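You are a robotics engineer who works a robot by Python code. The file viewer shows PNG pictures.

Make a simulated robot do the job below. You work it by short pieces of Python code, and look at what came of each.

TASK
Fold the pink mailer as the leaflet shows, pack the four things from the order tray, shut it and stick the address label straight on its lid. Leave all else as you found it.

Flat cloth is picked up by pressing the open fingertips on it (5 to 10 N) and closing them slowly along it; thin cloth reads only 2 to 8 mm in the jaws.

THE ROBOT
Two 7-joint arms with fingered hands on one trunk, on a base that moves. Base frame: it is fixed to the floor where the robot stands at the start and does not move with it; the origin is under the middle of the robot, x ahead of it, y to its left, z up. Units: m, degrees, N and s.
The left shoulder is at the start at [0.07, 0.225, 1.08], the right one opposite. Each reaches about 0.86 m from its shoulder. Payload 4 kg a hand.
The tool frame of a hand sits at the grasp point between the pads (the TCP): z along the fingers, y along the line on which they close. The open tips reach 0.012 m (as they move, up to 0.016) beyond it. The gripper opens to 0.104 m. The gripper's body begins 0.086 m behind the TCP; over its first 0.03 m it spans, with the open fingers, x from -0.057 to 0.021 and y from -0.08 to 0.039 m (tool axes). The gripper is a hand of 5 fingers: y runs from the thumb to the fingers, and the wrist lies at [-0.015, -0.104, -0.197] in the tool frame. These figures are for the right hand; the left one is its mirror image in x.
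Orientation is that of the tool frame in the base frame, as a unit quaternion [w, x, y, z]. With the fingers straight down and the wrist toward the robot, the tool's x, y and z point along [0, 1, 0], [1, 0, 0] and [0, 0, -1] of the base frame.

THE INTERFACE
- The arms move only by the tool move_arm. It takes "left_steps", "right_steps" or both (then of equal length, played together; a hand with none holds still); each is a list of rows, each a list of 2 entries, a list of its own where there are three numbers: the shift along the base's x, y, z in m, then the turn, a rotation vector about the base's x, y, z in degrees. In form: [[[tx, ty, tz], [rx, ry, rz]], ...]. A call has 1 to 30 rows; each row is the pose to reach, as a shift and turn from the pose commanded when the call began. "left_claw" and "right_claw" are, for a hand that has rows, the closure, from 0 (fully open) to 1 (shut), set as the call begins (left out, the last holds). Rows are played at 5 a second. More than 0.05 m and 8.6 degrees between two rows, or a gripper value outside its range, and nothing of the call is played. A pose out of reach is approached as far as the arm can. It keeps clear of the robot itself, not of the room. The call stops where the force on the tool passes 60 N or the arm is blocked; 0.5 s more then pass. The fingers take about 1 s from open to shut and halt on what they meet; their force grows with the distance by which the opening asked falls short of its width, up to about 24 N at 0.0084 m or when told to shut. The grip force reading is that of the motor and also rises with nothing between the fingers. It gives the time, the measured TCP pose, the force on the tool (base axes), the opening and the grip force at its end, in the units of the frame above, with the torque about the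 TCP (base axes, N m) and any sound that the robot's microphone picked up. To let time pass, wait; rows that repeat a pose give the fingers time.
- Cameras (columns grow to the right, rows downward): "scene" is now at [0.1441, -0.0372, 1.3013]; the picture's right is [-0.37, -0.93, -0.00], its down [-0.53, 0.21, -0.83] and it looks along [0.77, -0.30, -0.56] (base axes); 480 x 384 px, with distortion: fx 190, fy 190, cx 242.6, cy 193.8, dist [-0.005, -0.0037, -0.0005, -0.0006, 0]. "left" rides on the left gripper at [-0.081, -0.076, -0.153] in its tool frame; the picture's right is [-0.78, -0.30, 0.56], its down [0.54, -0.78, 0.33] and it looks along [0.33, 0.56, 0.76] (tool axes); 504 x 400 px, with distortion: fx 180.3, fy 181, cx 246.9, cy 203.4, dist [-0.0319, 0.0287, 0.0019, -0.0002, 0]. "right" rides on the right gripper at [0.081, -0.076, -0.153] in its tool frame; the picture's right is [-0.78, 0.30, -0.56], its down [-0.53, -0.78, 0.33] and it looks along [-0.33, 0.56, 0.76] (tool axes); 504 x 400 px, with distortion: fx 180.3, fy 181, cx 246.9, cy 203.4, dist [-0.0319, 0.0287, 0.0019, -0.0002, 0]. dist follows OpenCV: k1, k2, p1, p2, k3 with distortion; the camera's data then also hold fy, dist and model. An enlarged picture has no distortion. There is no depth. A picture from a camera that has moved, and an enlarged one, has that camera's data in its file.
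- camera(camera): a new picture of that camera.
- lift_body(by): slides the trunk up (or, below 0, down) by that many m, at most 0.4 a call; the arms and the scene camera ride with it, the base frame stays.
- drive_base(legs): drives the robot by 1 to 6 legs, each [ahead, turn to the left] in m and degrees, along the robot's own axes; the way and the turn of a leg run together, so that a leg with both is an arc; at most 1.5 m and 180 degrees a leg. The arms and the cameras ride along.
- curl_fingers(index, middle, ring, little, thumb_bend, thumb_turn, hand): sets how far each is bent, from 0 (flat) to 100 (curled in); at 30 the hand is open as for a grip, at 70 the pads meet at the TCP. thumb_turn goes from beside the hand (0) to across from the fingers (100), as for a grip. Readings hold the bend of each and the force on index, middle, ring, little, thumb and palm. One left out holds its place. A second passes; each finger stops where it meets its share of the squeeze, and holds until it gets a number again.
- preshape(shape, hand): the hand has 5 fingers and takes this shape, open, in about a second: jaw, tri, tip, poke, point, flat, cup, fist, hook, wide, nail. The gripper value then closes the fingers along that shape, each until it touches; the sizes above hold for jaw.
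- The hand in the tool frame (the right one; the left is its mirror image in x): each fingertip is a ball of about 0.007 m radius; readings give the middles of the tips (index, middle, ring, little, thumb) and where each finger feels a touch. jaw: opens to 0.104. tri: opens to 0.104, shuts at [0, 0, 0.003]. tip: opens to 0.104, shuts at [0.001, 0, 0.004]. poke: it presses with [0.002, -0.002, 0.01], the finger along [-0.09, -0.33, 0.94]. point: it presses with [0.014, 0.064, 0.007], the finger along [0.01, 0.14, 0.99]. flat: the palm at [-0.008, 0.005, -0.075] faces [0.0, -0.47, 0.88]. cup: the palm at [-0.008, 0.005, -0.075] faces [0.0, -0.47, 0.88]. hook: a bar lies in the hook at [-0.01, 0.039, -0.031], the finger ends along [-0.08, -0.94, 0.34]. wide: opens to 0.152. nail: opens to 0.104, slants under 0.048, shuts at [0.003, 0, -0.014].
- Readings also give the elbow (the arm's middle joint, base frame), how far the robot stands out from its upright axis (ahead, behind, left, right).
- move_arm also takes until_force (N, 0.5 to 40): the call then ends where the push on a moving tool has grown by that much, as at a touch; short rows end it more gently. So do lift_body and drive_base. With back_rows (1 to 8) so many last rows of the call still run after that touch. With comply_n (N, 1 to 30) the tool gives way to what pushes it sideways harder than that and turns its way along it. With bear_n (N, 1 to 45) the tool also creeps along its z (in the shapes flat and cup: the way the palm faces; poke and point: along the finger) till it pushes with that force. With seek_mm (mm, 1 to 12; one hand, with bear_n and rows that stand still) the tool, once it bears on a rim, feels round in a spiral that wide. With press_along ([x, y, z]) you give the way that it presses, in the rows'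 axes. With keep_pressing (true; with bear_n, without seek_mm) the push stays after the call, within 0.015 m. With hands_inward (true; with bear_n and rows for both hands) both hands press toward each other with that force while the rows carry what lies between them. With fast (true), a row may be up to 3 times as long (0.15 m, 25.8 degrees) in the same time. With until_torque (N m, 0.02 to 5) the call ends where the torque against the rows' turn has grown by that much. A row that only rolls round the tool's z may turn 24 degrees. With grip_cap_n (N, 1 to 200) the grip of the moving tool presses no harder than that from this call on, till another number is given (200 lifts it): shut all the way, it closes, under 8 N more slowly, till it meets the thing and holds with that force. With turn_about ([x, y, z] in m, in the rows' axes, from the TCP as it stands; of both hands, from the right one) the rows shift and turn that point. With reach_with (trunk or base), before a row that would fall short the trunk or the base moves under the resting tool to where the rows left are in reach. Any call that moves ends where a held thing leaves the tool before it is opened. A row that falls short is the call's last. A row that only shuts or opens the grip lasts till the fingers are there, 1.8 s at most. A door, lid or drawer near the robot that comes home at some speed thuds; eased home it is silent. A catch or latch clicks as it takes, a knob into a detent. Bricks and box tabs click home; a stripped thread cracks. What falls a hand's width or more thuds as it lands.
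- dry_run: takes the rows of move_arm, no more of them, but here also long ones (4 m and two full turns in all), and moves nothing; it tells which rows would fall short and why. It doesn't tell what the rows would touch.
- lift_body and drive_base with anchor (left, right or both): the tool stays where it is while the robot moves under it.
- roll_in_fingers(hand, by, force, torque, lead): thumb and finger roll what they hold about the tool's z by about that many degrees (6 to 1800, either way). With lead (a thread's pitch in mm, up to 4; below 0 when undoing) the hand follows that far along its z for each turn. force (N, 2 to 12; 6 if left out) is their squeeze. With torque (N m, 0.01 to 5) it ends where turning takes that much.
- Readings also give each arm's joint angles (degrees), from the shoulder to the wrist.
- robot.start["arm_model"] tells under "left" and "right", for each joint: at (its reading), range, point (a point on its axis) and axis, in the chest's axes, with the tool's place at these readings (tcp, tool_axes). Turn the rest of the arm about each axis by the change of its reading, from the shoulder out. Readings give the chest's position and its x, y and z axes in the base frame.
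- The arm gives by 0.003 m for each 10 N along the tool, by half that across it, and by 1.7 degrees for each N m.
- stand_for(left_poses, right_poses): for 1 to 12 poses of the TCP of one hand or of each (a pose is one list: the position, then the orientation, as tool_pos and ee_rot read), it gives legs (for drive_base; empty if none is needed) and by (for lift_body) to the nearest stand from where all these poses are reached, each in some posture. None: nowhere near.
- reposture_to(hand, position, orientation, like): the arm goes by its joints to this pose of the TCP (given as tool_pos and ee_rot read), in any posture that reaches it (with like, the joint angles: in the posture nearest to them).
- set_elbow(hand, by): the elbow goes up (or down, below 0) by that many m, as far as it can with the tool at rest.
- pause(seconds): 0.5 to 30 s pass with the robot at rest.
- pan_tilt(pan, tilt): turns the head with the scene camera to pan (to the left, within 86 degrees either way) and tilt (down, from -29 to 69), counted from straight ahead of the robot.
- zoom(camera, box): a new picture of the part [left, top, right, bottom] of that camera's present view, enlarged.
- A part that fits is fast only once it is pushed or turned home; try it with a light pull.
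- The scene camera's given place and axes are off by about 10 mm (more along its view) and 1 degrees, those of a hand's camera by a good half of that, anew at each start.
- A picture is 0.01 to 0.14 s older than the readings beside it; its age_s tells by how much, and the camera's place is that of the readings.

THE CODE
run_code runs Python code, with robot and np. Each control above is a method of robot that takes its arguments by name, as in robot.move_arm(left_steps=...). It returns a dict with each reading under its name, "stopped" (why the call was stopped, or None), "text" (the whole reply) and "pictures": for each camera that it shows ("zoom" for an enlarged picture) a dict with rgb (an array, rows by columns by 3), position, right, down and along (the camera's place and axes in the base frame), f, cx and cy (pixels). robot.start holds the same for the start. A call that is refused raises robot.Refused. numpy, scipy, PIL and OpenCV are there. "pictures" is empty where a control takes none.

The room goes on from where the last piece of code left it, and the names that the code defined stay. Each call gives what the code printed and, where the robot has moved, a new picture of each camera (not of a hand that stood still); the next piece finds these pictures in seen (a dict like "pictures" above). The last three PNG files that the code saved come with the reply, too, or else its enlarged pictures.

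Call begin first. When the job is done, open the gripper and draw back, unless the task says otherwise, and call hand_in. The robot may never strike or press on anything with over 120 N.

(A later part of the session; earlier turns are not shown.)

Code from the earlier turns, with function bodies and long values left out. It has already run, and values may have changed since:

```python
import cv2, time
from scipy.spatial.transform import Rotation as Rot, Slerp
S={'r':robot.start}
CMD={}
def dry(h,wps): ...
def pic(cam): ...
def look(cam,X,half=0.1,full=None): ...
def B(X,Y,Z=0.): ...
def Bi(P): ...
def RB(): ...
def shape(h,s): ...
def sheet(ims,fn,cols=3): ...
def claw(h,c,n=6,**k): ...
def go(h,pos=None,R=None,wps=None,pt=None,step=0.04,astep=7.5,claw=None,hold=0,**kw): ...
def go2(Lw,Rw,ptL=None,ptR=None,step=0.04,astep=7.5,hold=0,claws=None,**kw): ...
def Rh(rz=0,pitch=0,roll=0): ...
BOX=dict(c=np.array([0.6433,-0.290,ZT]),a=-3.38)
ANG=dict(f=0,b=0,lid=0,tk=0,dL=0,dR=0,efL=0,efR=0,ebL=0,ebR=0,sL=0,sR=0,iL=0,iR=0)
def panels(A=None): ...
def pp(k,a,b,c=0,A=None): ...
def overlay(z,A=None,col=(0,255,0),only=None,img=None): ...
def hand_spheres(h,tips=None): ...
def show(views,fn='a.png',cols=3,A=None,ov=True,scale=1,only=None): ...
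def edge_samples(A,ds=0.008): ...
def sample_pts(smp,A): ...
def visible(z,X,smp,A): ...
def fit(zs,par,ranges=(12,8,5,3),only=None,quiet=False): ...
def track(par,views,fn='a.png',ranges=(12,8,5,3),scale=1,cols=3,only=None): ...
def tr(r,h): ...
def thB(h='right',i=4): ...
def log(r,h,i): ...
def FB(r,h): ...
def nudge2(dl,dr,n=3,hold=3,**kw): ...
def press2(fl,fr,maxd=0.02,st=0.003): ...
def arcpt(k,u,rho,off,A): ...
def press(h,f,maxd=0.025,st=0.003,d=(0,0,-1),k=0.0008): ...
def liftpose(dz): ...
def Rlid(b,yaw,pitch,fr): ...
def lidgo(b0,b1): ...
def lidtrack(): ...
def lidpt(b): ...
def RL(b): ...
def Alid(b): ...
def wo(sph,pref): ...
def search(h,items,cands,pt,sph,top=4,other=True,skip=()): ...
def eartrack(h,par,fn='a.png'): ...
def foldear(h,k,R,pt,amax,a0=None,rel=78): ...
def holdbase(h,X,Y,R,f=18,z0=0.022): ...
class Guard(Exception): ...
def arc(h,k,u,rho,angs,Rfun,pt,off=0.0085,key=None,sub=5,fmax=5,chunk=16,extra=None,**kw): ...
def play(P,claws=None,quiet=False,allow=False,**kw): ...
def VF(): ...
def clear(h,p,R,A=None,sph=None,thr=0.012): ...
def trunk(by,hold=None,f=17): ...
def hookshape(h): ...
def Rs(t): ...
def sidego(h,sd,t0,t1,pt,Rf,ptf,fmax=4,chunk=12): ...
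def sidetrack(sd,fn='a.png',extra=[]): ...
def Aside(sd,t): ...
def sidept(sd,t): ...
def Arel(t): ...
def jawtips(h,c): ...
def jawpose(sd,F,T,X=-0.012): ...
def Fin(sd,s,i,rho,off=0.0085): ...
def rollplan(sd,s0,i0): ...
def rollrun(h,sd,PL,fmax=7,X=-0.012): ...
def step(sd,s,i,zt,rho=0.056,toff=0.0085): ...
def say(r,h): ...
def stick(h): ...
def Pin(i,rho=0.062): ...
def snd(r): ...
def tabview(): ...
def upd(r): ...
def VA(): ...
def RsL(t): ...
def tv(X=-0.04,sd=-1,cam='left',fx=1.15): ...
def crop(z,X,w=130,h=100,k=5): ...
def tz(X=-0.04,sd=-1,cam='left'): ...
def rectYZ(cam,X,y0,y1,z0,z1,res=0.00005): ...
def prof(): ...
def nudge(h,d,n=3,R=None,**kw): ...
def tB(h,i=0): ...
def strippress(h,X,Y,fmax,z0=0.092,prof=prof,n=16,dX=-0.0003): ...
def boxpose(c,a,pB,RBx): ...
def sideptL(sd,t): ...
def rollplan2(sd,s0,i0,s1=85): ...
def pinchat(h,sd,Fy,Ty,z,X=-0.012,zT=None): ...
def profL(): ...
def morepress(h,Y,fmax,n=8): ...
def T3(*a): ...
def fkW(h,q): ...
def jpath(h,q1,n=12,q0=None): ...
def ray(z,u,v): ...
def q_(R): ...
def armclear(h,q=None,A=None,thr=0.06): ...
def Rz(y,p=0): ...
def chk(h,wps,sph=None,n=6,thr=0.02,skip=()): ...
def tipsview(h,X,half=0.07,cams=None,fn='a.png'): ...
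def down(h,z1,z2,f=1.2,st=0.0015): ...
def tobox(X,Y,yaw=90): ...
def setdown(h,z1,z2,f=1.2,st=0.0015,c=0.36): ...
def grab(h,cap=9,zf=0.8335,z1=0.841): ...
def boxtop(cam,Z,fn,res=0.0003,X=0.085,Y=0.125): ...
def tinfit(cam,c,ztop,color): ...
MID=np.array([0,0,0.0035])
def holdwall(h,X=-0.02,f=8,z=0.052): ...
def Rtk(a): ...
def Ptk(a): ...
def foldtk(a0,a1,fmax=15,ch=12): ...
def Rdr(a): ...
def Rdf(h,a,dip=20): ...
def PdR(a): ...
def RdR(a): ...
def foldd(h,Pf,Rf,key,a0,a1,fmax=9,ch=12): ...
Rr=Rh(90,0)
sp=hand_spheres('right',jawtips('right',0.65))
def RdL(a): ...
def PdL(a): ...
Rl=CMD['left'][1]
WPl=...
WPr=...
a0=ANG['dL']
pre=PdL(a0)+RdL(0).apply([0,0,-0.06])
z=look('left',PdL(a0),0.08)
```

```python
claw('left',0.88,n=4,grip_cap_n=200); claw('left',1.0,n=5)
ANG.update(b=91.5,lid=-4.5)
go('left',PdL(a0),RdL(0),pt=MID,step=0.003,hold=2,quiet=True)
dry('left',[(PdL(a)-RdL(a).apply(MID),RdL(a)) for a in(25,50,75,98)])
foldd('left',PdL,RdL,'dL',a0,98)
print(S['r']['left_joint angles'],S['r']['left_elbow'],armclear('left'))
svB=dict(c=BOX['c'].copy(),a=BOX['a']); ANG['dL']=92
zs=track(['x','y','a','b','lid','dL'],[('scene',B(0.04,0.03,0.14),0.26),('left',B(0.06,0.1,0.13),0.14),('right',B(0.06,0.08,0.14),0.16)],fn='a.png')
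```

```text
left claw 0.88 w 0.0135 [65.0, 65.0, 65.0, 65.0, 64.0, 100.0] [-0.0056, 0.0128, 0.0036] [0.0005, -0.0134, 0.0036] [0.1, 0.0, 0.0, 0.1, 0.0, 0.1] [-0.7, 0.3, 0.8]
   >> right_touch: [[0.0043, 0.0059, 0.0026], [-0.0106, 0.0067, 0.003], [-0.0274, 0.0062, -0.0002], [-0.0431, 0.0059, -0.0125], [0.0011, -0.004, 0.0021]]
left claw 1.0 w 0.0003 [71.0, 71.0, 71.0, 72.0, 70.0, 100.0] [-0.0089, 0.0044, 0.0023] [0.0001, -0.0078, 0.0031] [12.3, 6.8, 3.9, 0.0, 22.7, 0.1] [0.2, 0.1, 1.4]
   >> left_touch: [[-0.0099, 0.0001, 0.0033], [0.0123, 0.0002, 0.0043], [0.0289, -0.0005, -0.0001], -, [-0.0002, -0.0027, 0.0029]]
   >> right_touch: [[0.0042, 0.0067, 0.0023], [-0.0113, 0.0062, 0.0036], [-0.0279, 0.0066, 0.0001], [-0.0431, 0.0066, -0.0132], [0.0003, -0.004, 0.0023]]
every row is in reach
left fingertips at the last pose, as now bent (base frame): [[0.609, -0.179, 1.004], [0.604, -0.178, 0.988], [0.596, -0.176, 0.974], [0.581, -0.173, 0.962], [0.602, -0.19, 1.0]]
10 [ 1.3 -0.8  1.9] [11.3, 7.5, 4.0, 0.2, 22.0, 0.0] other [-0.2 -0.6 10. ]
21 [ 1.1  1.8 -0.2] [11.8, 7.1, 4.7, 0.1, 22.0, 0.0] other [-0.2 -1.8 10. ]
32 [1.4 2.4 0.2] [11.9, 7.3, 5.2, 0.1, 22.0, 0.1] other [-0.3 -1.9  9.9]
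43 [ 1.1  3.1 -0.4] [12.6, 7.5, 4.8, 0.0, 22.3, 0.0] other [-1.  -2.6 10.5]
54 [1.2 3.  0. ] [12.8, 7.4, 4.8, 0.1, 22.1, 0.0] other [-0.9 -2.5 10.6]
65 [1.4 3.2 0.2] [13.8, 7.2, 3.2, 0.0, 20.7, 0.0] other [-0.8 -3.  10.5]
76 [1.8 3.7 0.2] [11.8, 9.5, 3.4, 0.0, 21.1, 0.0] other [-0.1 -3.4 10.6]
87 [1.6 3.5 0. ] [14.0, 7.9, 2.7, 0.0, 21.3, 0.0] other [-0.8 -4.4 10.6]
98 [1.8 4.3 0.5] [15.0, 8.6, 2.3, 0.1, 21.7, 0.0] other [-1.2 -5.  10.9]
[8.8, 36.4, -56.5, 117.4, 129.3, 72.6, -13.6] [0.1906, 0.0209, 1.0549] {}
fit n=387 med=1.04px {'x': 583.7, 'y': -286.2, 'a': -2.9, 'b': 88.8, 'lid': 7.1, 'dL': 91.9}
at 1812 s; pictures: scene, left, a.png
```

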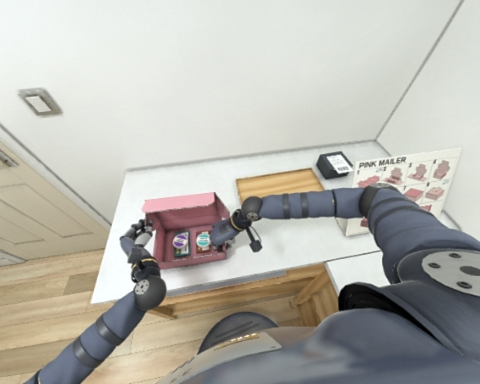

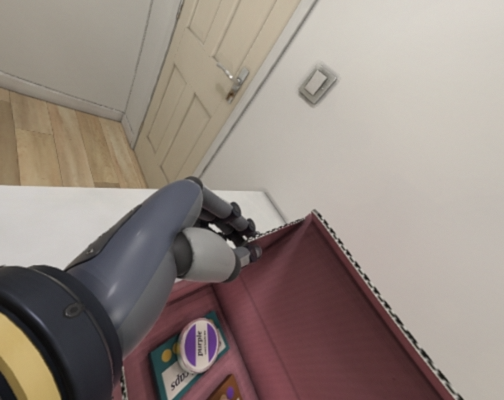

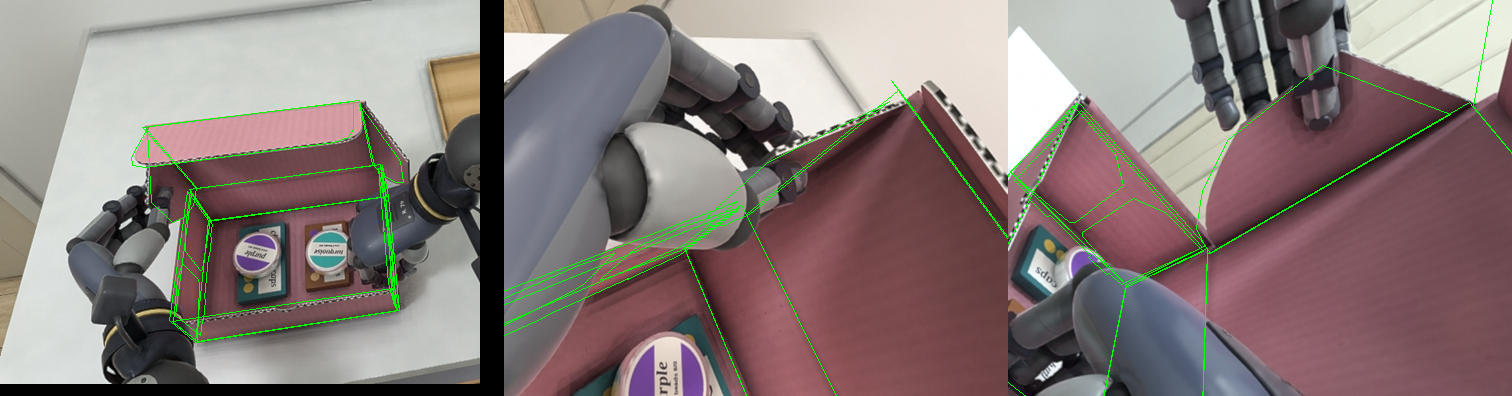

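```python
p,R=CMD['left']; print(Bi(p+R.apply(MID)))
BOX['c']=(BOX['c']+svB['c'])/2; BOX['a']=(BOX['a']+svB['a'])/2; ANG.update(b=90.5,lid=-3.5)
print(Bi(PdL(92)))
go('left',PdL(92),RdL(95),pt=MID,step=0.003,hold=2)
foldd('left',PdL,RdL,'dL',92,58,ch=12)
claw('left',0.6,n=5)
p,R=CMD['left']; go('left',p+R.apply([0,0,-0.05]),R,step=0.012,hold=2,quiet=True)
ANG.update(dL=58,lid=0)
zs=track(['x','y','a','b','lid','dL','dR','tk'],[('scene',B(0.04,0,0.14),0.26),('left',B(0.06,0.06,0.13),0.18),('right',B(0.06,0.08,0.14),0.16)],fn='a.png')
print(S['r']['right_joint angles'],S['r']['left_joint angles'])
```

```text
[0.016  0.1031 0.1819]
[0.0324 0.1048 0.182 ]
t1813 | l tcpB [0.029  0.1064 0.1825] idxB [0.0353 0.1086 0.1894] F [ 0.6  2.2 -0.9] ff [13.5, 10.8, 2.4, 0.1, 24.0, 0.0] w 0.0003 
   >> left_touch: [[-0.0091, -0.0006, 0.0036], [0.0146, -0.0002, 0.0064], [0.027, -0.0012, -0.0008], -, [-0.0005, -0.0042, 0.002]]
   >> right_touch: [[0.0069, 0.006, 0.0041], [-0.0107, 0.005, 0.0033], [-0.0267, 0.0026, 0.0003], -, [0.002, -0.0042, 0.0017]]
81 [ 1.2  1.6 -0.7] [13.8, 9.6, 1.0, 0.0, 21.9, 0.0] other [-0.9 -3.4 10.1]
69 [ 0.8  1.  -1. ] [12.4, 9.5, 1.5, 0.0, 20.3, 0.0] other [-0.4 -1.6  9.6]
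58 [ 0.5 -0.2 -1.9] [12.8, 9.9, 1.1, 0.0, 20.9, 0.0] other [-0.9 -1.1  9.2]
left claw 0.6 w 0.0408 [54.0, 54.0, 54.0, 54.0, 54.0, 100.0] [-0.0058, 0.0278, 0.003] [0.0008, -0.0292, 0.0025] [0.0, 0.0, 0.0, 0.1, 0.0, 0.1] [0.4, -0.5, 0.3]
   >> right_touch: [[0.0057, 0.0058, 0.0034], [-0.0115, 0.0058, 0.0035], [-0.0264, 0.0033, -0.0003], [-0.0414, 0.0043, -0.0132], [-0.0001, -0.0033, 0.002]]
fit n=604 med=0.84px {'x': 582.3, 'y': -285.2, 'a': -1.9, 'b': 90.8, 'lid': 0.7, 'dL': 58.5, 'dR': 60.6, 'tk': 64.9}
[47.7, 41.2, -84.3, 104.3, 68.6, -41.8, -25.7] [6.3, 64.8, -49.7, 117.4, 125.5, 32.9, 10.3]
at 1822 s; pictures: scene, left, a.png
```

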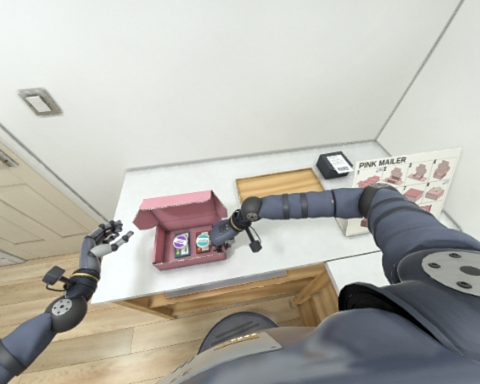

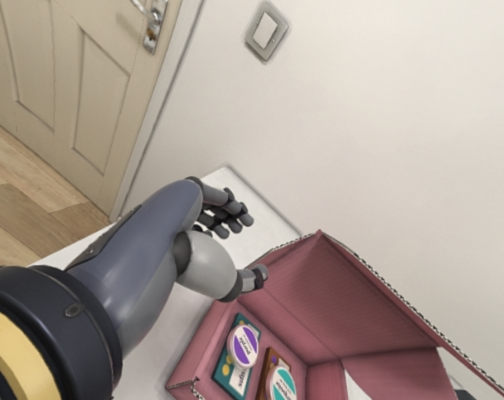

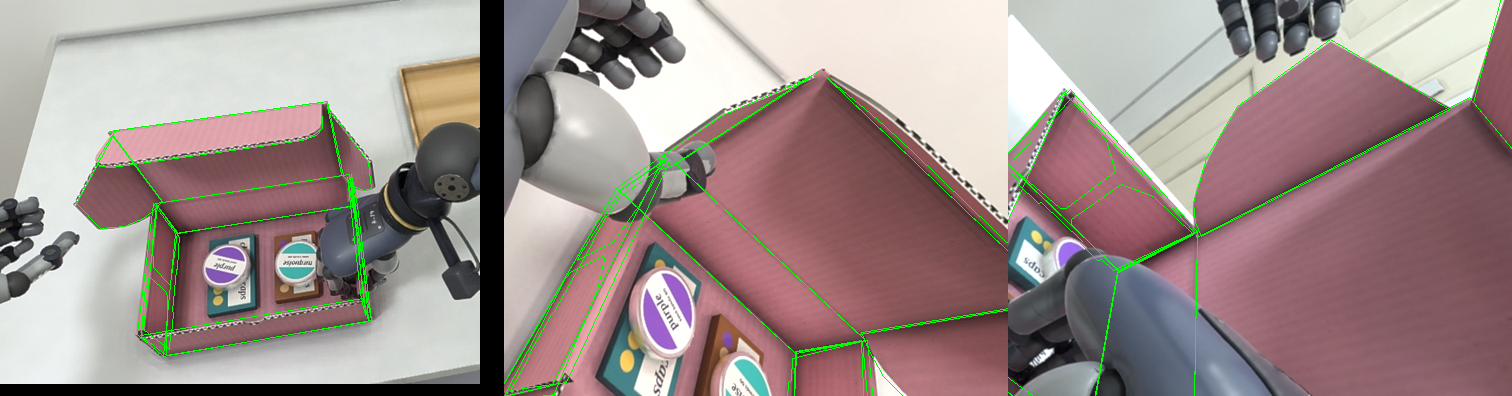

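```python
def lidframe(phi):
    o,u,v,n,_=panels({'lid':phi-(ANG['b']-90)})['lid']; return o,v,n   # v along lid, n inner normal
def Wpose(h,phi,d,back=0.0,out=0.0,uT=0.078,vT=0.036):
    sg=1 if h=='left' else -1; o,v,n=lidframe(phi); w=np.array([0,-sg,0.])
    y=0.04*v+0.026*w-0.0443*n; L=np.linalg.norm(y); y/=L
    z=-0.35*v+0.91*w+0.22*n; z-=y*(z@y); z/=np.linalg.norm(z)
    R=RB()*Rot.from_matrix(np.stack([np.cross(y,z),y,z],1)); t=np.radians(d)
    T=o+uT*v+(vT*np.sin(t)-0.0083*np.cos(t)-back)*n-w*(0.1065+vT*np.cos(t)+0.0083*np.sin(t)+out)
    return B(*(T+y*L/2))-R.apply(MID),R,(0.117-L)/0.101
nudge('right',[0,0,0.004],quiet=True); claw('right',0.62,n=5)
go('right',wps=[(B(-0.056,-0.1165,0.125),Rh(90,0)),(B(-0.05,-0.2,0.15),Rh(90,15))],step=0.02,hold=2,quiet=True)
go('left',CMD['left'][0]+RB().apply([0.0,0.04,0.0]),quiet=True)
trunk(-0.07)
cW=Wpose('right',0,90)[2]
for h in('left','right'): shape(h,'tip'); claw(h,cW)
zs=track(['x','y','a','b','lid','dL','dR','tk'],[('scene',B(0.04,0,0.14),0.26),('left',B(0.04,0.03,0.1),0.2),('right',B(0.04,-0.03,0.1),0.2)],fn='a.png')
for h in('left','right'):
    sp=wo(wo(hand_spheres(h),'idx2'),'th2')
    for phi,d in((0,60),(0,94),(25,94),(55,92)):
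        p,R,_=Wpose(h,phi,d); print(h,phi,d,p.round(3),clear(h,p,R,{'lid':phi,'dL':d,'dR':d},sp,0.015))
    W=[Wpose(h,0,60,0.003,0.05)[:2],Wpose(h,0,60)[:2],Wpose(h,0,94)[:2],Wpose(h,25,94)[:2],Wpose(h,55,94)[:2]]
    chk(h,W[:1]); dry(h,W)
```

```text
right claw 0.62 w 0.0386 [55.0, 55.0, 55.0, 54.0, 55.0, 100.0] [0.0052, 0.0269, 0.0042] [-0.0014, -0.027, 0.0032] [0.1, 0.0, 0.0, 0.1, 0.0, 0.1] [-0.2, 0.7, -0.4]
chest [0.1236, -0.4009, 1.2537] [9.9, 78.3, -47.0, 124.4, 134.4, 31.3, 13.4] [52.2, 69.7, -71.5, 124.4, 103.4, -39.1, -44.1]
left tip [32.0, 91.0, 93.0, 93.0, 35.0, 98.0] [[-0.0012, 0.0582, 0.0021], [0.009, -0.0039, -0.0439], [0.0255, -0.0068, -0.0512], [0.0356, -0.0091, -0.0579], [0.0, -0.0584, 0.0007]] 0.0906
left claw 0.5138248858261102 w 0.05 [51.0, 93.0, 95.0, 96.0, 51.0, 100.0] [-0.0001, 0.032, 0.0039] [-0.0001, -0.0333, 0.0025] [0.0, 0.0, 0.0, 0.1, 0.0, 0.0] [0.0, 0.2, 0.7]
right tip [32.0, 91.0, 92.0, 93.0, 35.0, 98.0] [[-0.0003, 0.0575, 0.0024], [-0.0084, -0.004, -0.0443], [-0.0253, -0.0064, -0.0507], [-0.0358, -0.0087, -0.0568], [-0.0004, -0.0592, 0.0026]] 0.0899
right claw 0.5138248858261102 w 0.0503 [50.0, 93.0, 95.0, 96.0, 51.0, 100.0] [-0.0003, 0.0321, 0.0037] [0.0001, -0.0327, 0.0031] [0.1, 0.0, 0.0, 0.1, 0.0, 0.0] [0.2, 0.4, 0.6]
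fit n=854 med=0.92px {'x': 582.4, 'y': -285.8, 'a': -1.7, 'b': 91.4, 'lid': 0.1, 'dL': 58.1, 'dR': 60.8, 'tk': 64.3}
left 0 60 [ 0.658 -0.166  0.997] {}
left 0 94 [ 0.648 -0.185  0.997] {'lid': (9, 'idx1-'), 'dL': (11, 'idx1+')}
left 25 94 [ 0.607 -0.184  0.982] {'lid': (9, 'idx1-'), 'dL': (11, 'idx1+')}
left 55 92 [ 0.572 -0.182  0.944] {'lid': (9, 'idx1-'), 'dL': (11, 'idx1+'), 'sL': (13, 'th1-')}
[ 0.662 -0.116  0.997] [ 60.  37. -79.  37.  -2.  89. 111.] {}
every row is in reach
left fingertips at the last pose, as now bent (base frame): [[0.568, -0.199, 0.971], [0.575, -0.137, 0.959], [0.59, -0.127, 0.962], [0.6, -0.12, 0.965], [0.576, -0.172, 0.912]]
right 0 60 [ 0.65  -0.41   0.997] {}
right 0 94 [ 0.642 -0.39   0.997] {'lid': (9, 'idx1-'), 'dR': (11, 'idx1+')}
right 25 94 [ 0.601 -0.389  0.982] {'lid': (9, 'idx1-'), 'dR': (11, 'idx1+')}
right 55 92 [ 0.566 -0.389  0.944] {'lid': (9, 'idx1-'), 'dR': (11, 'idx1+'), 'sR': (13, 'th1-')}
[ 0.652 -0.46   0.997] [ 20.  45. -34.  89. 151. -46. -57.] {'dR': (14, 'idx2-')}
every row is in reach
right fingertips at the last pose, as now bent (base frame): [[0.564, -0.371, 0.972], [0.567, -0.433, 0.96], [0.581, -0.443, 0.963], [0.591, -0.452, 0.967], [0.57, -0.398, 0.913]]
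at 1839 s; pictures: scene, right, left, a.png
```

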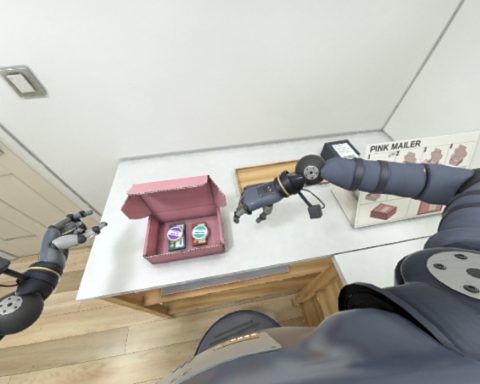

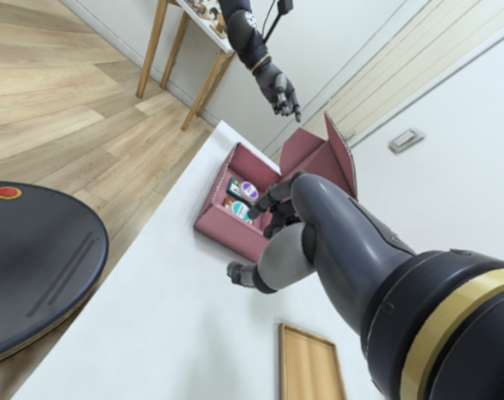

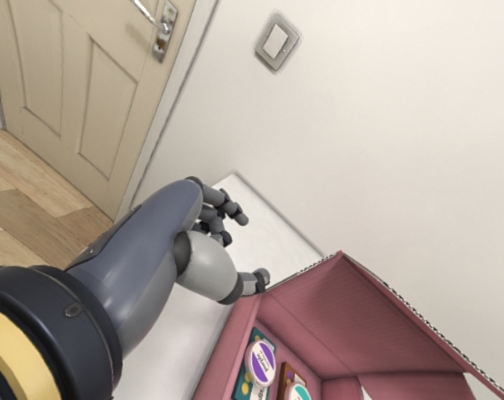

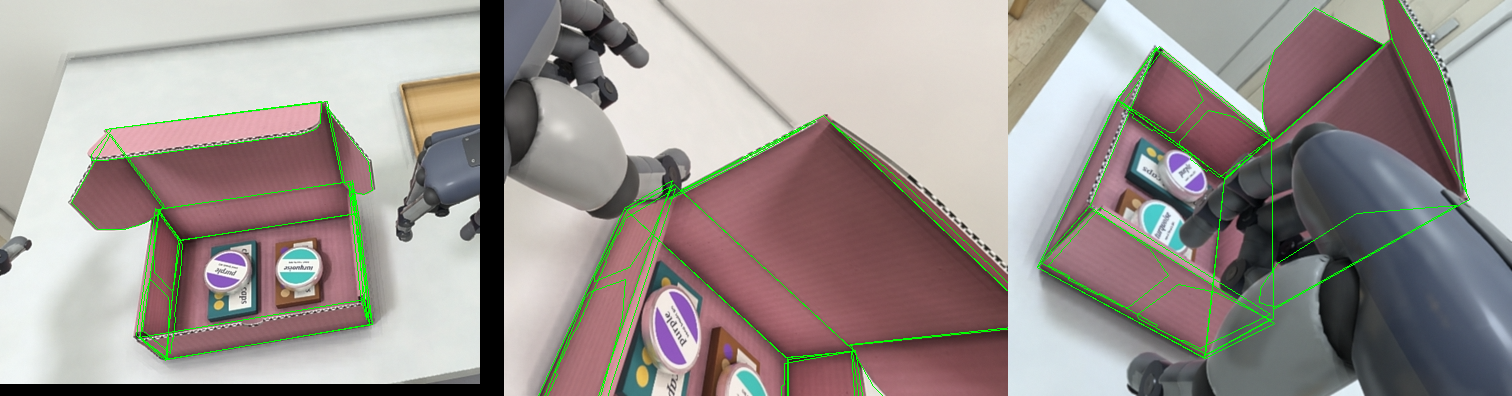

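```python
ph0=ANG['b']-90+ANG['lid']
go('right',wps=[(B(0.02,-0.215,0.18),Wpose('right',ph0,60)[1]),Wpose('right',ph0,60,0.003,0.06)[:2],Wpose('right',ph0,60,0.003,0.012)[:2]],step=0.02,hold=2)
go('left',wps=[(B(0.03,0.21,0.18),Wpose('left',ph0,60)[1]),Wpose('left',ph0,60,0.003,0.06)[:2],Wpose('left',ph0,60,0.003,0.012)[:2]],step=0.02,hold=2)
print(S['r']['left_joint angles'],S['r']['right_joint angles'],armclear('left'),armclear('right'))
for h in('left','right'): print(h,tB(h,0).round(4),tB(h,4).round(4))
def VW(): return [('scene',B(0.03,0,0.13),0.26),('left',B(0.04,0.09,0.11),0.13),('right',B(0.04,-0.09,0.11),0.13)]
zs=track(['x','y','a','b','lid','dL','dR'],VW(),fn='a.png')
```

```text
t1842 | r tcpB [ 0.0727 -0.1335  0.1795] idxB [ 0.0936 -0.1173  0.1982] F [ 0.1  0.  -0.2] ff [0.0, 0.0, 0.0, 0.0, 0.0, 0.0] w 0.0501 
t1846 | l tcpB [0.0717 0.1346 0.1769] idxB [0.092  0.1184 0.1959] F [ 0.1 -0.5  0.1] ff [0.0, 0.0, 0.1, 0.0, 0.1, 0.0] w 0.0502 
[55.6, 38.2, -72.1, 47.4, -7.3, 81.0, 111.4] [18.6, 37.3, -28.6, 90.2, 138.3, -44.4, -51.2] {} {}
left [0.092  0.1184 0.1959] [0.049  0.1456 0.155 ]
right [ 0.0934 -0.1171  0.1984] [ 0.05   -0.1434  0.158 ]
fit n=767 med=1.08px {'x': 582.0, 'y': -284.3, 'a': -2.0, 'b': 91.6, 'lid': -0.3, 'dL': 58.3, 'dR': 59.5}
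at 1846 s; pictures: scene, right, left, a.png
```

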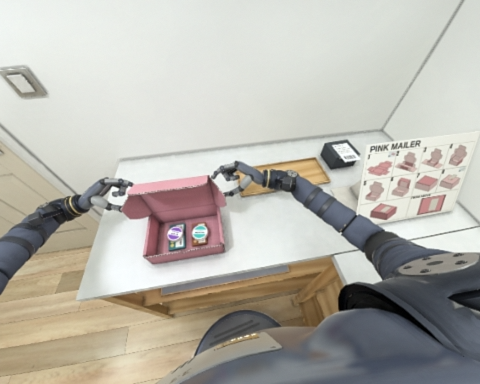

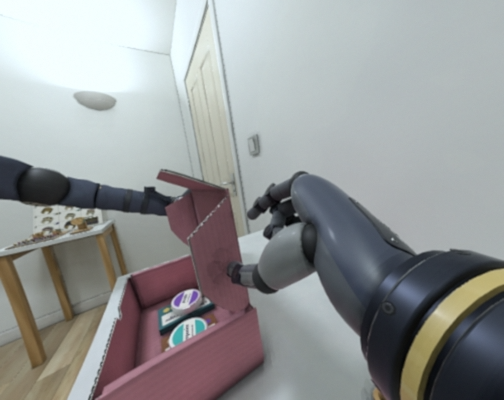

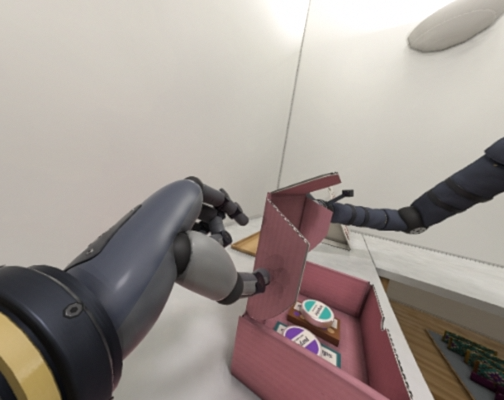

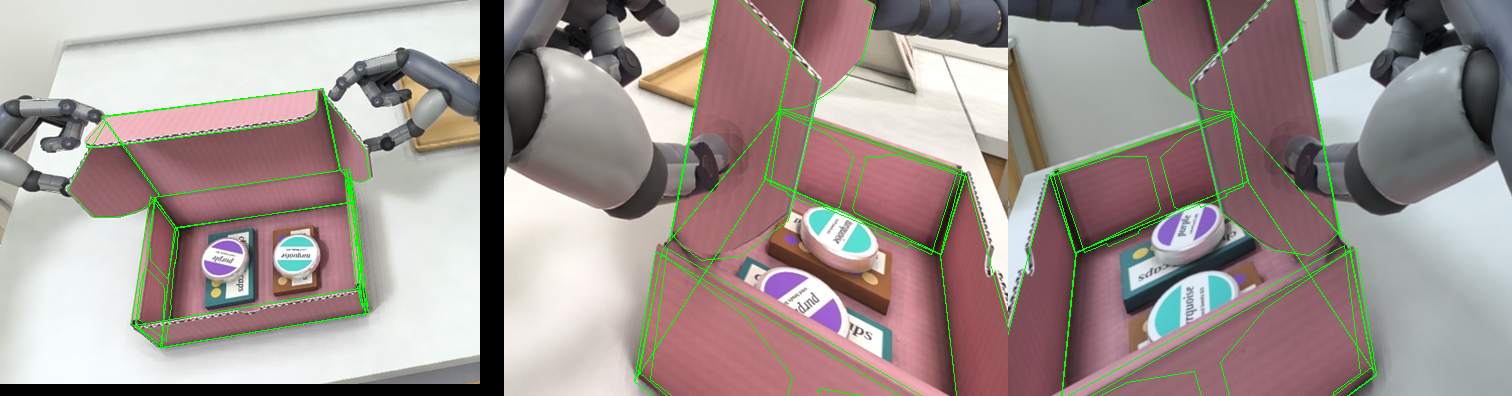

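```python
def Wgo(seq,n=3,fmax=10):
    for prm0,prm1 in zip(seq[:-1],seq[1:]):
        prm=[np.array(prm0)+(np.array(prm1)-np.array(prm0))*t for t in np.linspace(0,1,n+1)[1:]]
        r=go2([Wpose('left',*p)[:2] for p in prm],[Wpose('right',*p)[:2] for p in prm],hold=3,quiet=True)
        print(np.round(prm1,4),'L',FB(r,'left').round(1),np.array(r['left_finger forces'])[[0,4]],tB('left',4).round(4),'R',FB(r,'right').round(1),np.array(r['right_finger forces'])[[0,4]],tB('right',4).round(4))
        if max(np.linalg.norm(FB(r,'left')),np.linalg.norm(FB(r,'right')))>fmax: raise Guard('force')
Wgo([(ph0,60,0.003,0.012),(ph0,60,0.002,0.0),(0.5,70,0.002,-0.0005),(0,80,0.002,-0.001),(0,88,0.002,-0.002),(0,95,0.002,-0.002)])
ANG.update(dL=92,dR=92)
zs=track(['x','y','a','b','lid','dL','dR'],VW(),fn='a.png')
```

```text
[ 1.5046 60.      0.002   0.    ] L [0.  0.7 0. ] [0.  0.1] [0.0472 0.1336 0.1571] R [ 0.1 -0.4  0.2] [0.  0.5] [ 0.0472 -0.132   0.1563]
[ 0.5    70.      0.002  -0.0005] L [ 0.1  1.  -0.3] [0.  0.9] [0.0451 0.1287 0.1565] R [ 0.  -1.3 -0.5] [0.  1.4] [ 0.0444 -0.1272  0.1568]
[ 0.    80.     0.002 -0.001] L [ 0.2  1.5 -0.7] [0.  1.7] [0.0448 0.1231 0.1576] R [ 0.3 -1.6 -0.2] [0.  1.4] [ 0.0433 -0.1208  0.1566]
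[ 0.    88.     0.002 -0.002] L [ 0.4  2.3 -0.1] [0. 2.] [0.0436 0.1167 0.1564] R [ 0.3 -2.2  0.1] [0.1 2.4] [ 0.0412 -0.1147  0.1572]
[ 0.    95.     0.002 -0.002] L [ 0.2  2.7 -0.2] [0.  2.8] [0.0395 0.1127 0.1579] R [ 0.2 -3.1 -0.1] [0.1 2.7] [ 0.0406 -0.1104  0.1558]
fit n=738 med=1.08px {'x': 580.0, 'y': -286.3, 'a': -2.1, 'b': 92.9, 'lid': -1.0, 'dL': 97.4, 'dR': 100.3}
at 1854 s; pictures: scene, right, left, a.png
```

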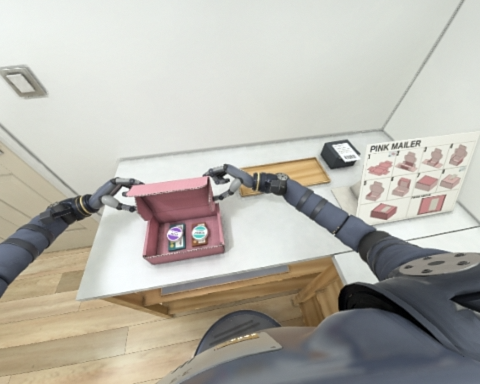

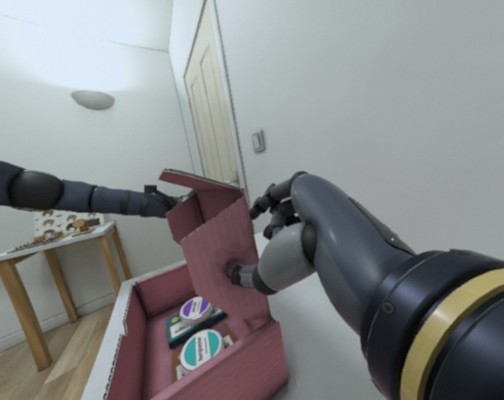

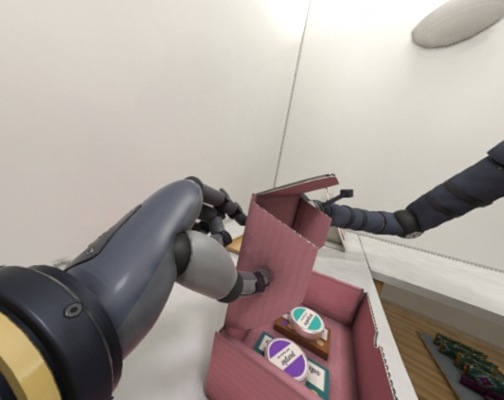

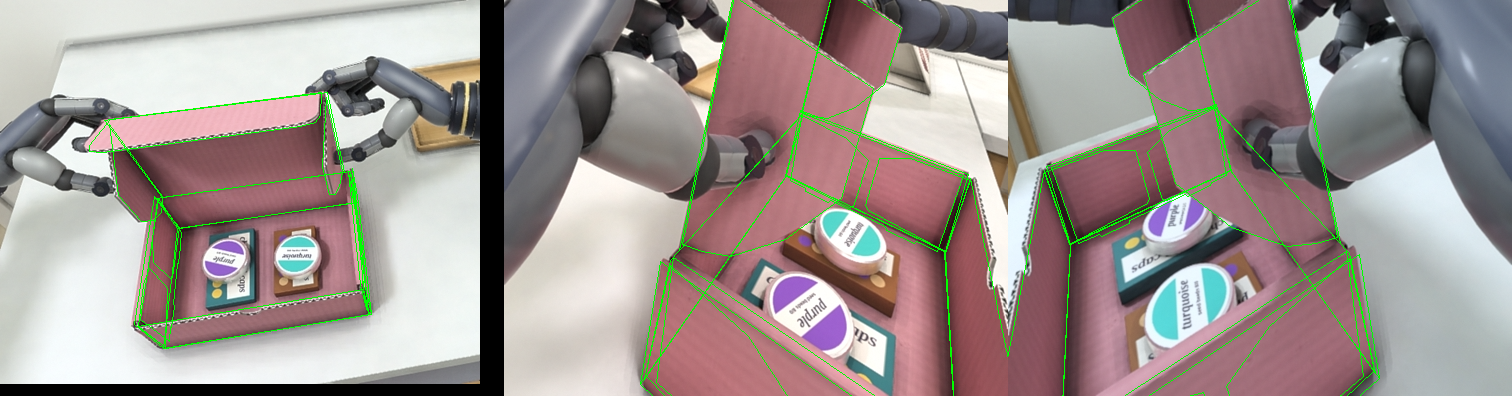

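```python
import inspect
zs=[look(*v) for v in VW()]
sheet([overlay(z) for z in zs],'a.png',3)
for c in ['scene']:
    p=pic(c)
    from PIL import Image
    Image.fromarray(cv2.resize(p['rgb'],None,fx=2,fy=2)).save('b.png')
```

```text
at 1854 s; pictures: a.png, b.png
```

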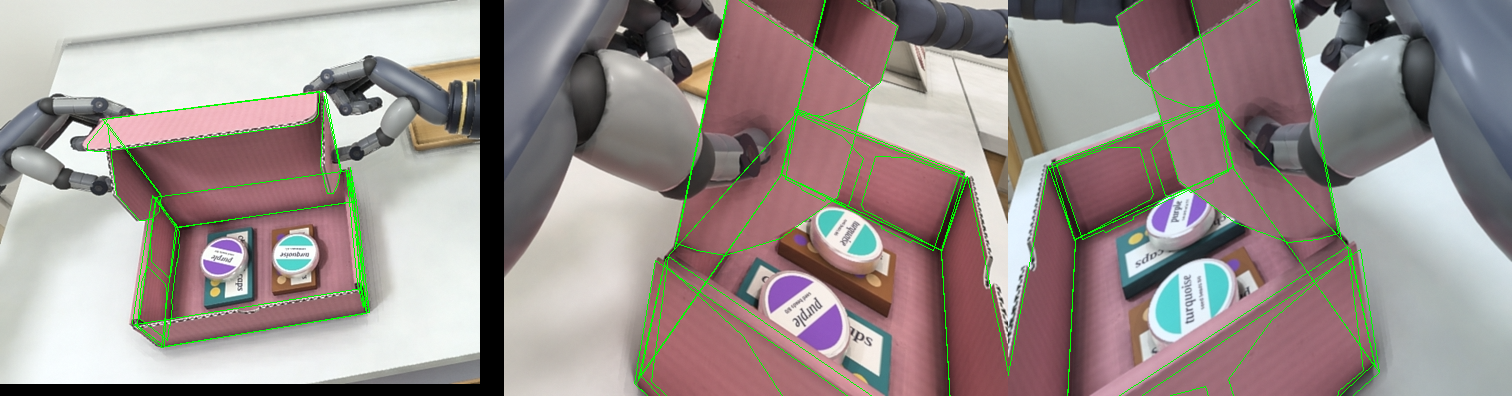

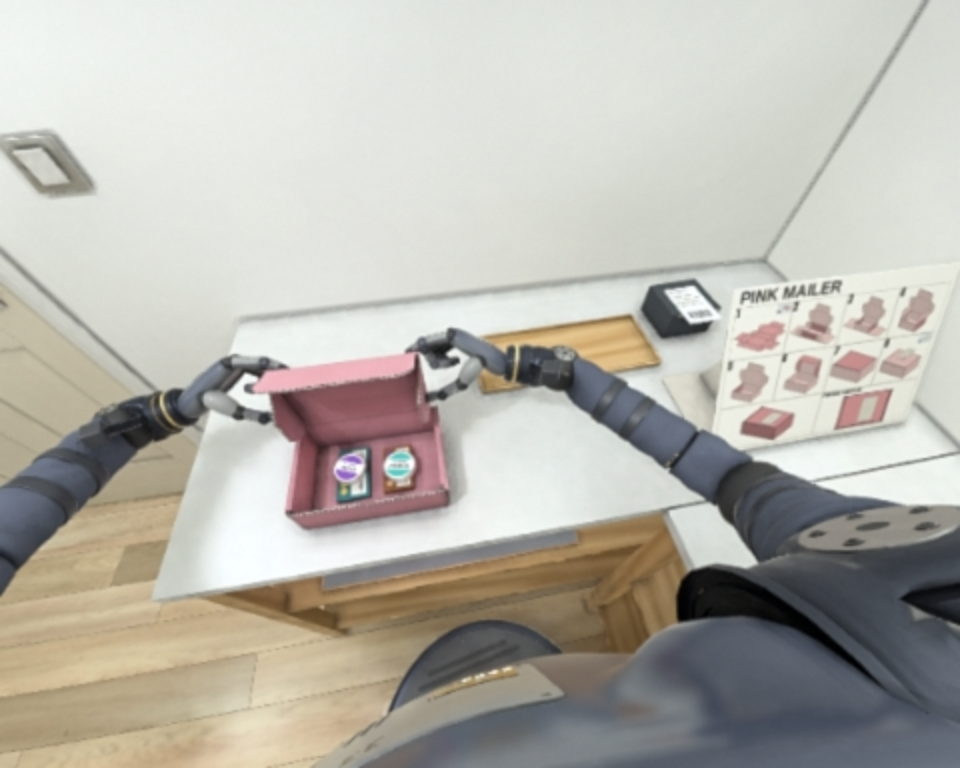

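```python
try:
    Wgo([(0,95,0.002,-0.002),(4,95,0.001,-0.002),(10,95,0.0,-0.002),(20,94,0.0,-0.002)])
except Guard as e: print('G',e)
ANG['lid']=18
zs=track(['x','y','a','b','lid','tk','dL','dR'],VW()) if False else None
zs=[look(*v) for v in VW()]
sheet([overlay(z) for z in zs],'a.png',3)
```

```text
[ 4.    95.     0.001 -0.002] L [0.4 1.9 0.3] [0.1 2.3] [0.0308 0.1112 0.1534] R [ 0.2 -2.   0.5] [0.  2.1] [ 0.0324 -0.1121  0.1546]
[10.    95.     0.    -0.002] L [0.6 1.6 0.1] [0.1 1.4] [0.0242 0.112  0.1477] R [ 0.6 -1.5  0.6] [0. 2.] [ 0.0238 -0.1118  0.1505]
[20.    94.     0.    -0.002] L [-0.1  1.6  1.1] [0.4 1.4] [0.0108 0.1124 0.1396] R [ 0.3 -1.7  1.4] [0.9 1.7] [ 0.0121 -0.1109  0.1393]
at 1859 s; pictures: scene, right, left, a.png
```

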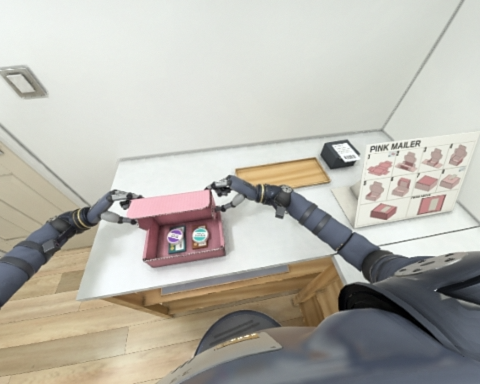

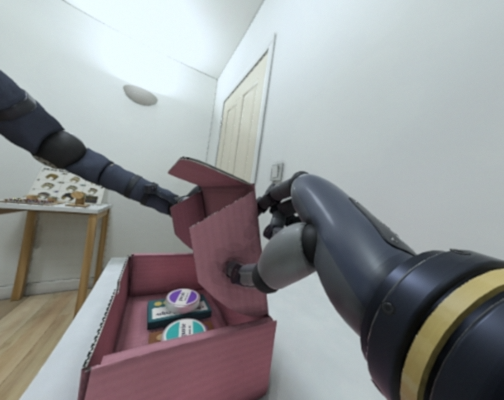

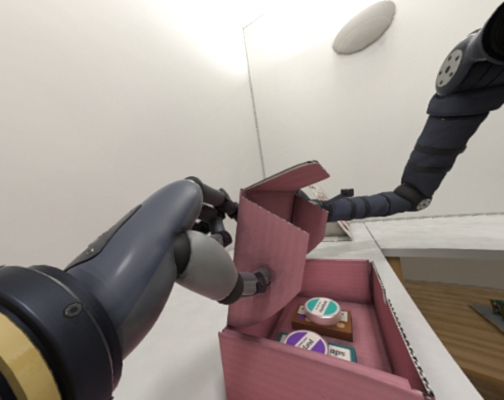

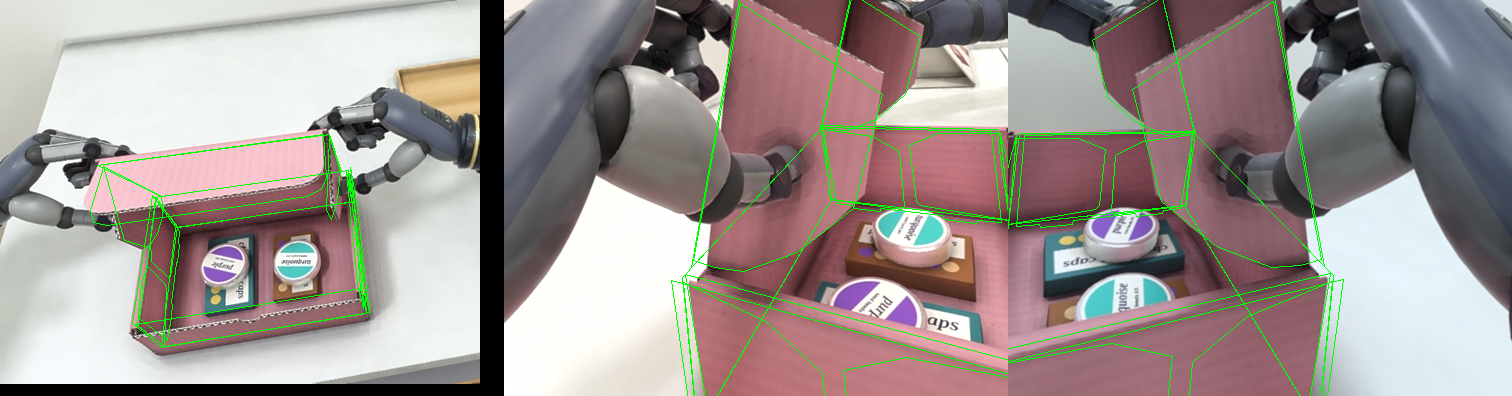

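```python
BOX['c'][0]-=0.007; ANG['lid']=12
zs=track(['x','y','a','b','lid','tk','dL','dR'],VW())
print(BOX,ANG)
for h in ['left','right']: print(h,tB(h,0).round(4),tB(h,4).round(4))
```

```text
fit n=661 med=1.16px {'x': 570.2, 'y': -286.7, 'a': -2.2, 'b': 93.3, 'lid': 12.0, 'tk': 65.5, 'dL': 96.7, 'dR': 97.7}
{'c': array([ 0.5702, -0.2867,  0.8186]), 'a': -2.1650093801296393} {'f': 88.32883973018502, 'b': 93.34009622548638, 'lid': 12.02452460436554, 'tk': 65.49355744319132, 'dL': 96.73016720745665, 'dR': 97.68300477870542, 'efL': 86.42319078170374, 'efR': 88.3418677479633, 'ebL': 87.63102293321867, 'ebR': 89.06955878420798, 'sL': 90, 'sR': 90, 'iL': 180, 'iR': 180}
left [0.0506 0.0854 0.1928] [0.0203 0.1132 0.1396]
right [ 0.0506 -0.0817  0.1926] [ 0.022  -0.11    0.1393]
at 1859 s; pictures: a.png
```

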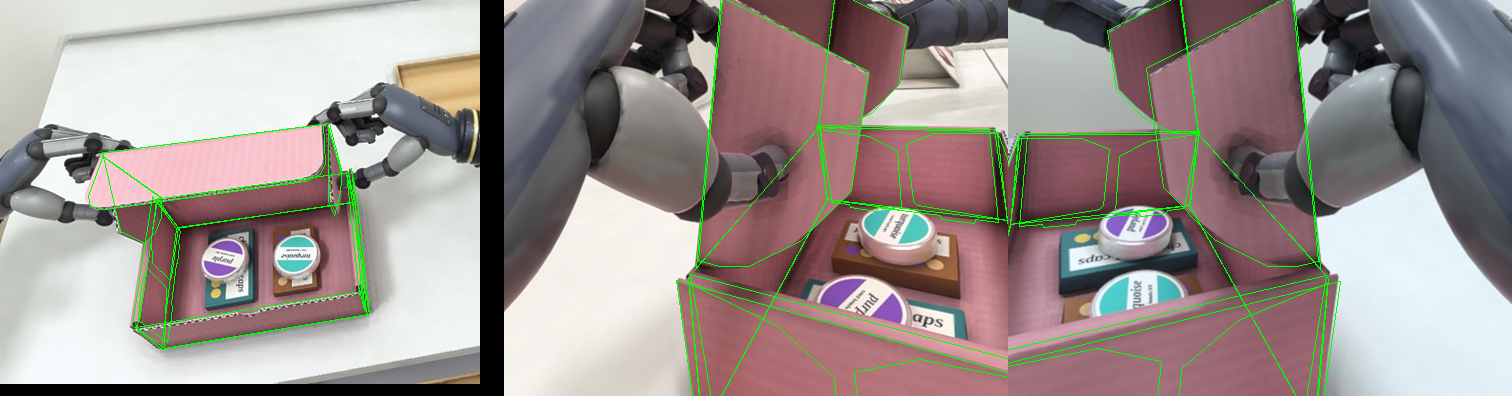

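```python
try:
    Wgo([(16,94,0.0,-0.002,0.075),(21,94,0.0,-0.002,0.072),(27,94,0.0,-0.002,0.069)])
except Guard as e: print('G',e)
ANG['lid']=22
zs=track(['x','y','a','b','lid','tk','dL','dR'],VW())
for h in ['left','right']: print(h,tB(h,0).round(4),tB(h,4).round(4))
```

```text
[21.    94.     0.    -0.002  0.072] L [0.5 1.6 1.3] [0.5 1.2] [0.0133 0.1104 0.1338] R [ 0.6 -1.6  1.8] [0.6 1.5] [ 0.0121 -0.1124  0.1331]
[27.    94.     0.    -0.002  0.069] L [1.1 1.3 1.4] [1.2 1.3] [0.0104 0.1131 0.1255] R [-0.1 -1.5  1.5] [0.7 1.3] [ 0.009  -0.1108  0.1226]
fit n=577 med=1.00px {'x': 567.7, 'y': -285.5, 'a': -2.2, 'b': 92.8, 'lid': 23.6, 'tk': 64.6, 'dL': 99.9, 'dR': 96.2}
left [0.0331 0.083  0.1817] [0.0127 0.1119 0.1255]
right [ 0.0344 -0.0846  0.1778] [ 0.0117 -0.112   0.1226]
at 1862 s; pictures: scene, right, left, a.png
```

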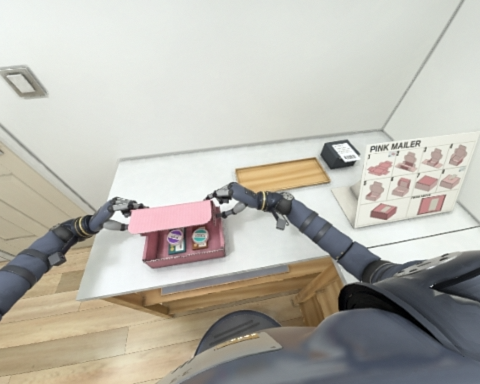

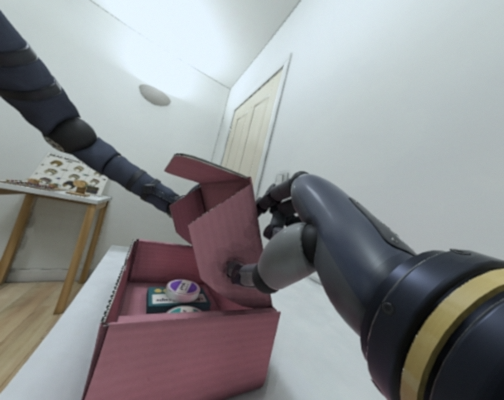

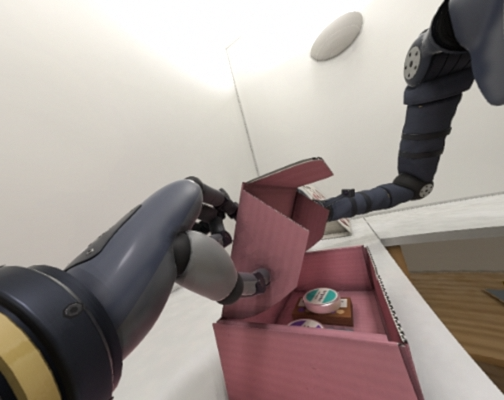

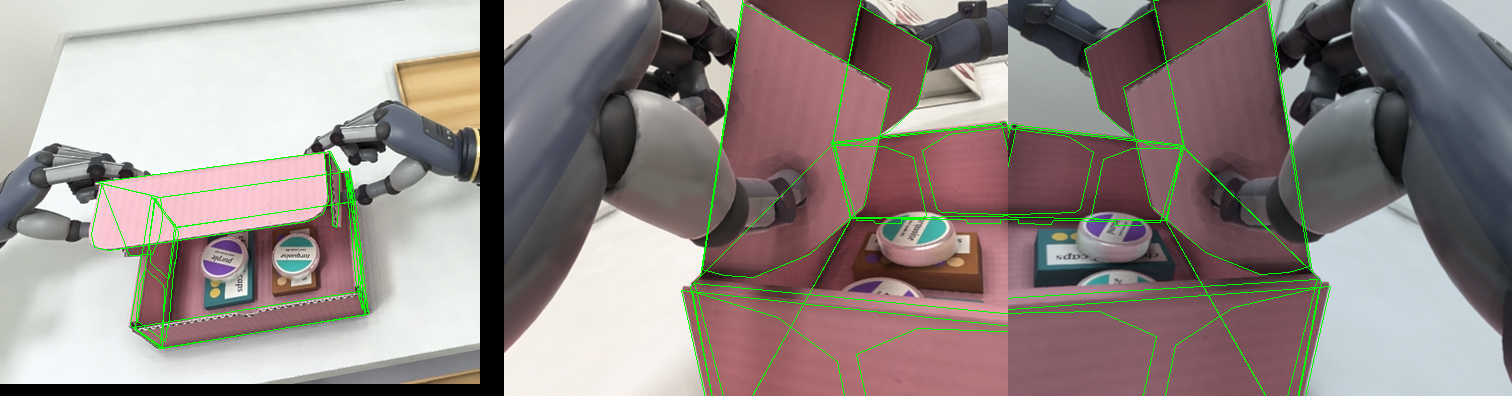

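```python
try:
    Wgo([(27,94,0.0,-0.002,0.069),(34,93,0.0,-0.002,0.067),(41,93,0.0,-0.002,0.066),(46,92,0.0,-0.002,0.066)])
except Guard as e: print('G',e)
ANG['lid']=43
zs=track(['x','y','a','b','lid','tk','dL','dR'],VW())
for h in ['left','right']: print(h,tB(h,0).round(4),tB(h,4).round(4),S['r'][h+'_joint angles'])
```

```text
[34.    93.     0.    -0.002  0.067] L [0.5 1.  1.2] [1.  1.5] [0.0054 0.1128 0.1141] R [ 0.1 -1.7  1.2] [1.2 1.8] [ 0.0053 -0.1099  0.1146]
[41.    93.     0.    -0.002  0.066] L [-0.4  0.8  1.5] [0.7 1.1] [0.0027 0.1148 0.1065] R [-0.1 -1.5  1.5] [0.9 1.6] [ 0.0016 -0.111   0.1052]
[46.    92.     0.    -0.002  0.066] L [-0.2  1.3  1. ] [0.9 1.1] [0.0016 0.114  0.0978] R [ 0.1 -1.1  1.4] [0.9 1.1] [ 0.0002 -0.1115  0.0978]
fit n=490 med=0.55px {'x': 567.3, 'y': -285.1, 'a': -2.3, 'b': 92.3, 'lid': 44.7, 'tk': 61.0, 'dL': 102.1, 'dR': 93.1}
left [0.003  0.0858 0.1568] [0.0021 0.1137 0.0978] [38.4, 43.8, -60.9, 64.8, -10.7, 83.5, 63.5]
right [ 0.0029 -0.0846  0.1568] [ 0.0007 -0.1118  0.0978] [1.7, 26.1, -19.0, 96.7, 131.6, -55.0, -100.8]
at 1867 s; pictures: scene, right, left, a.png
```

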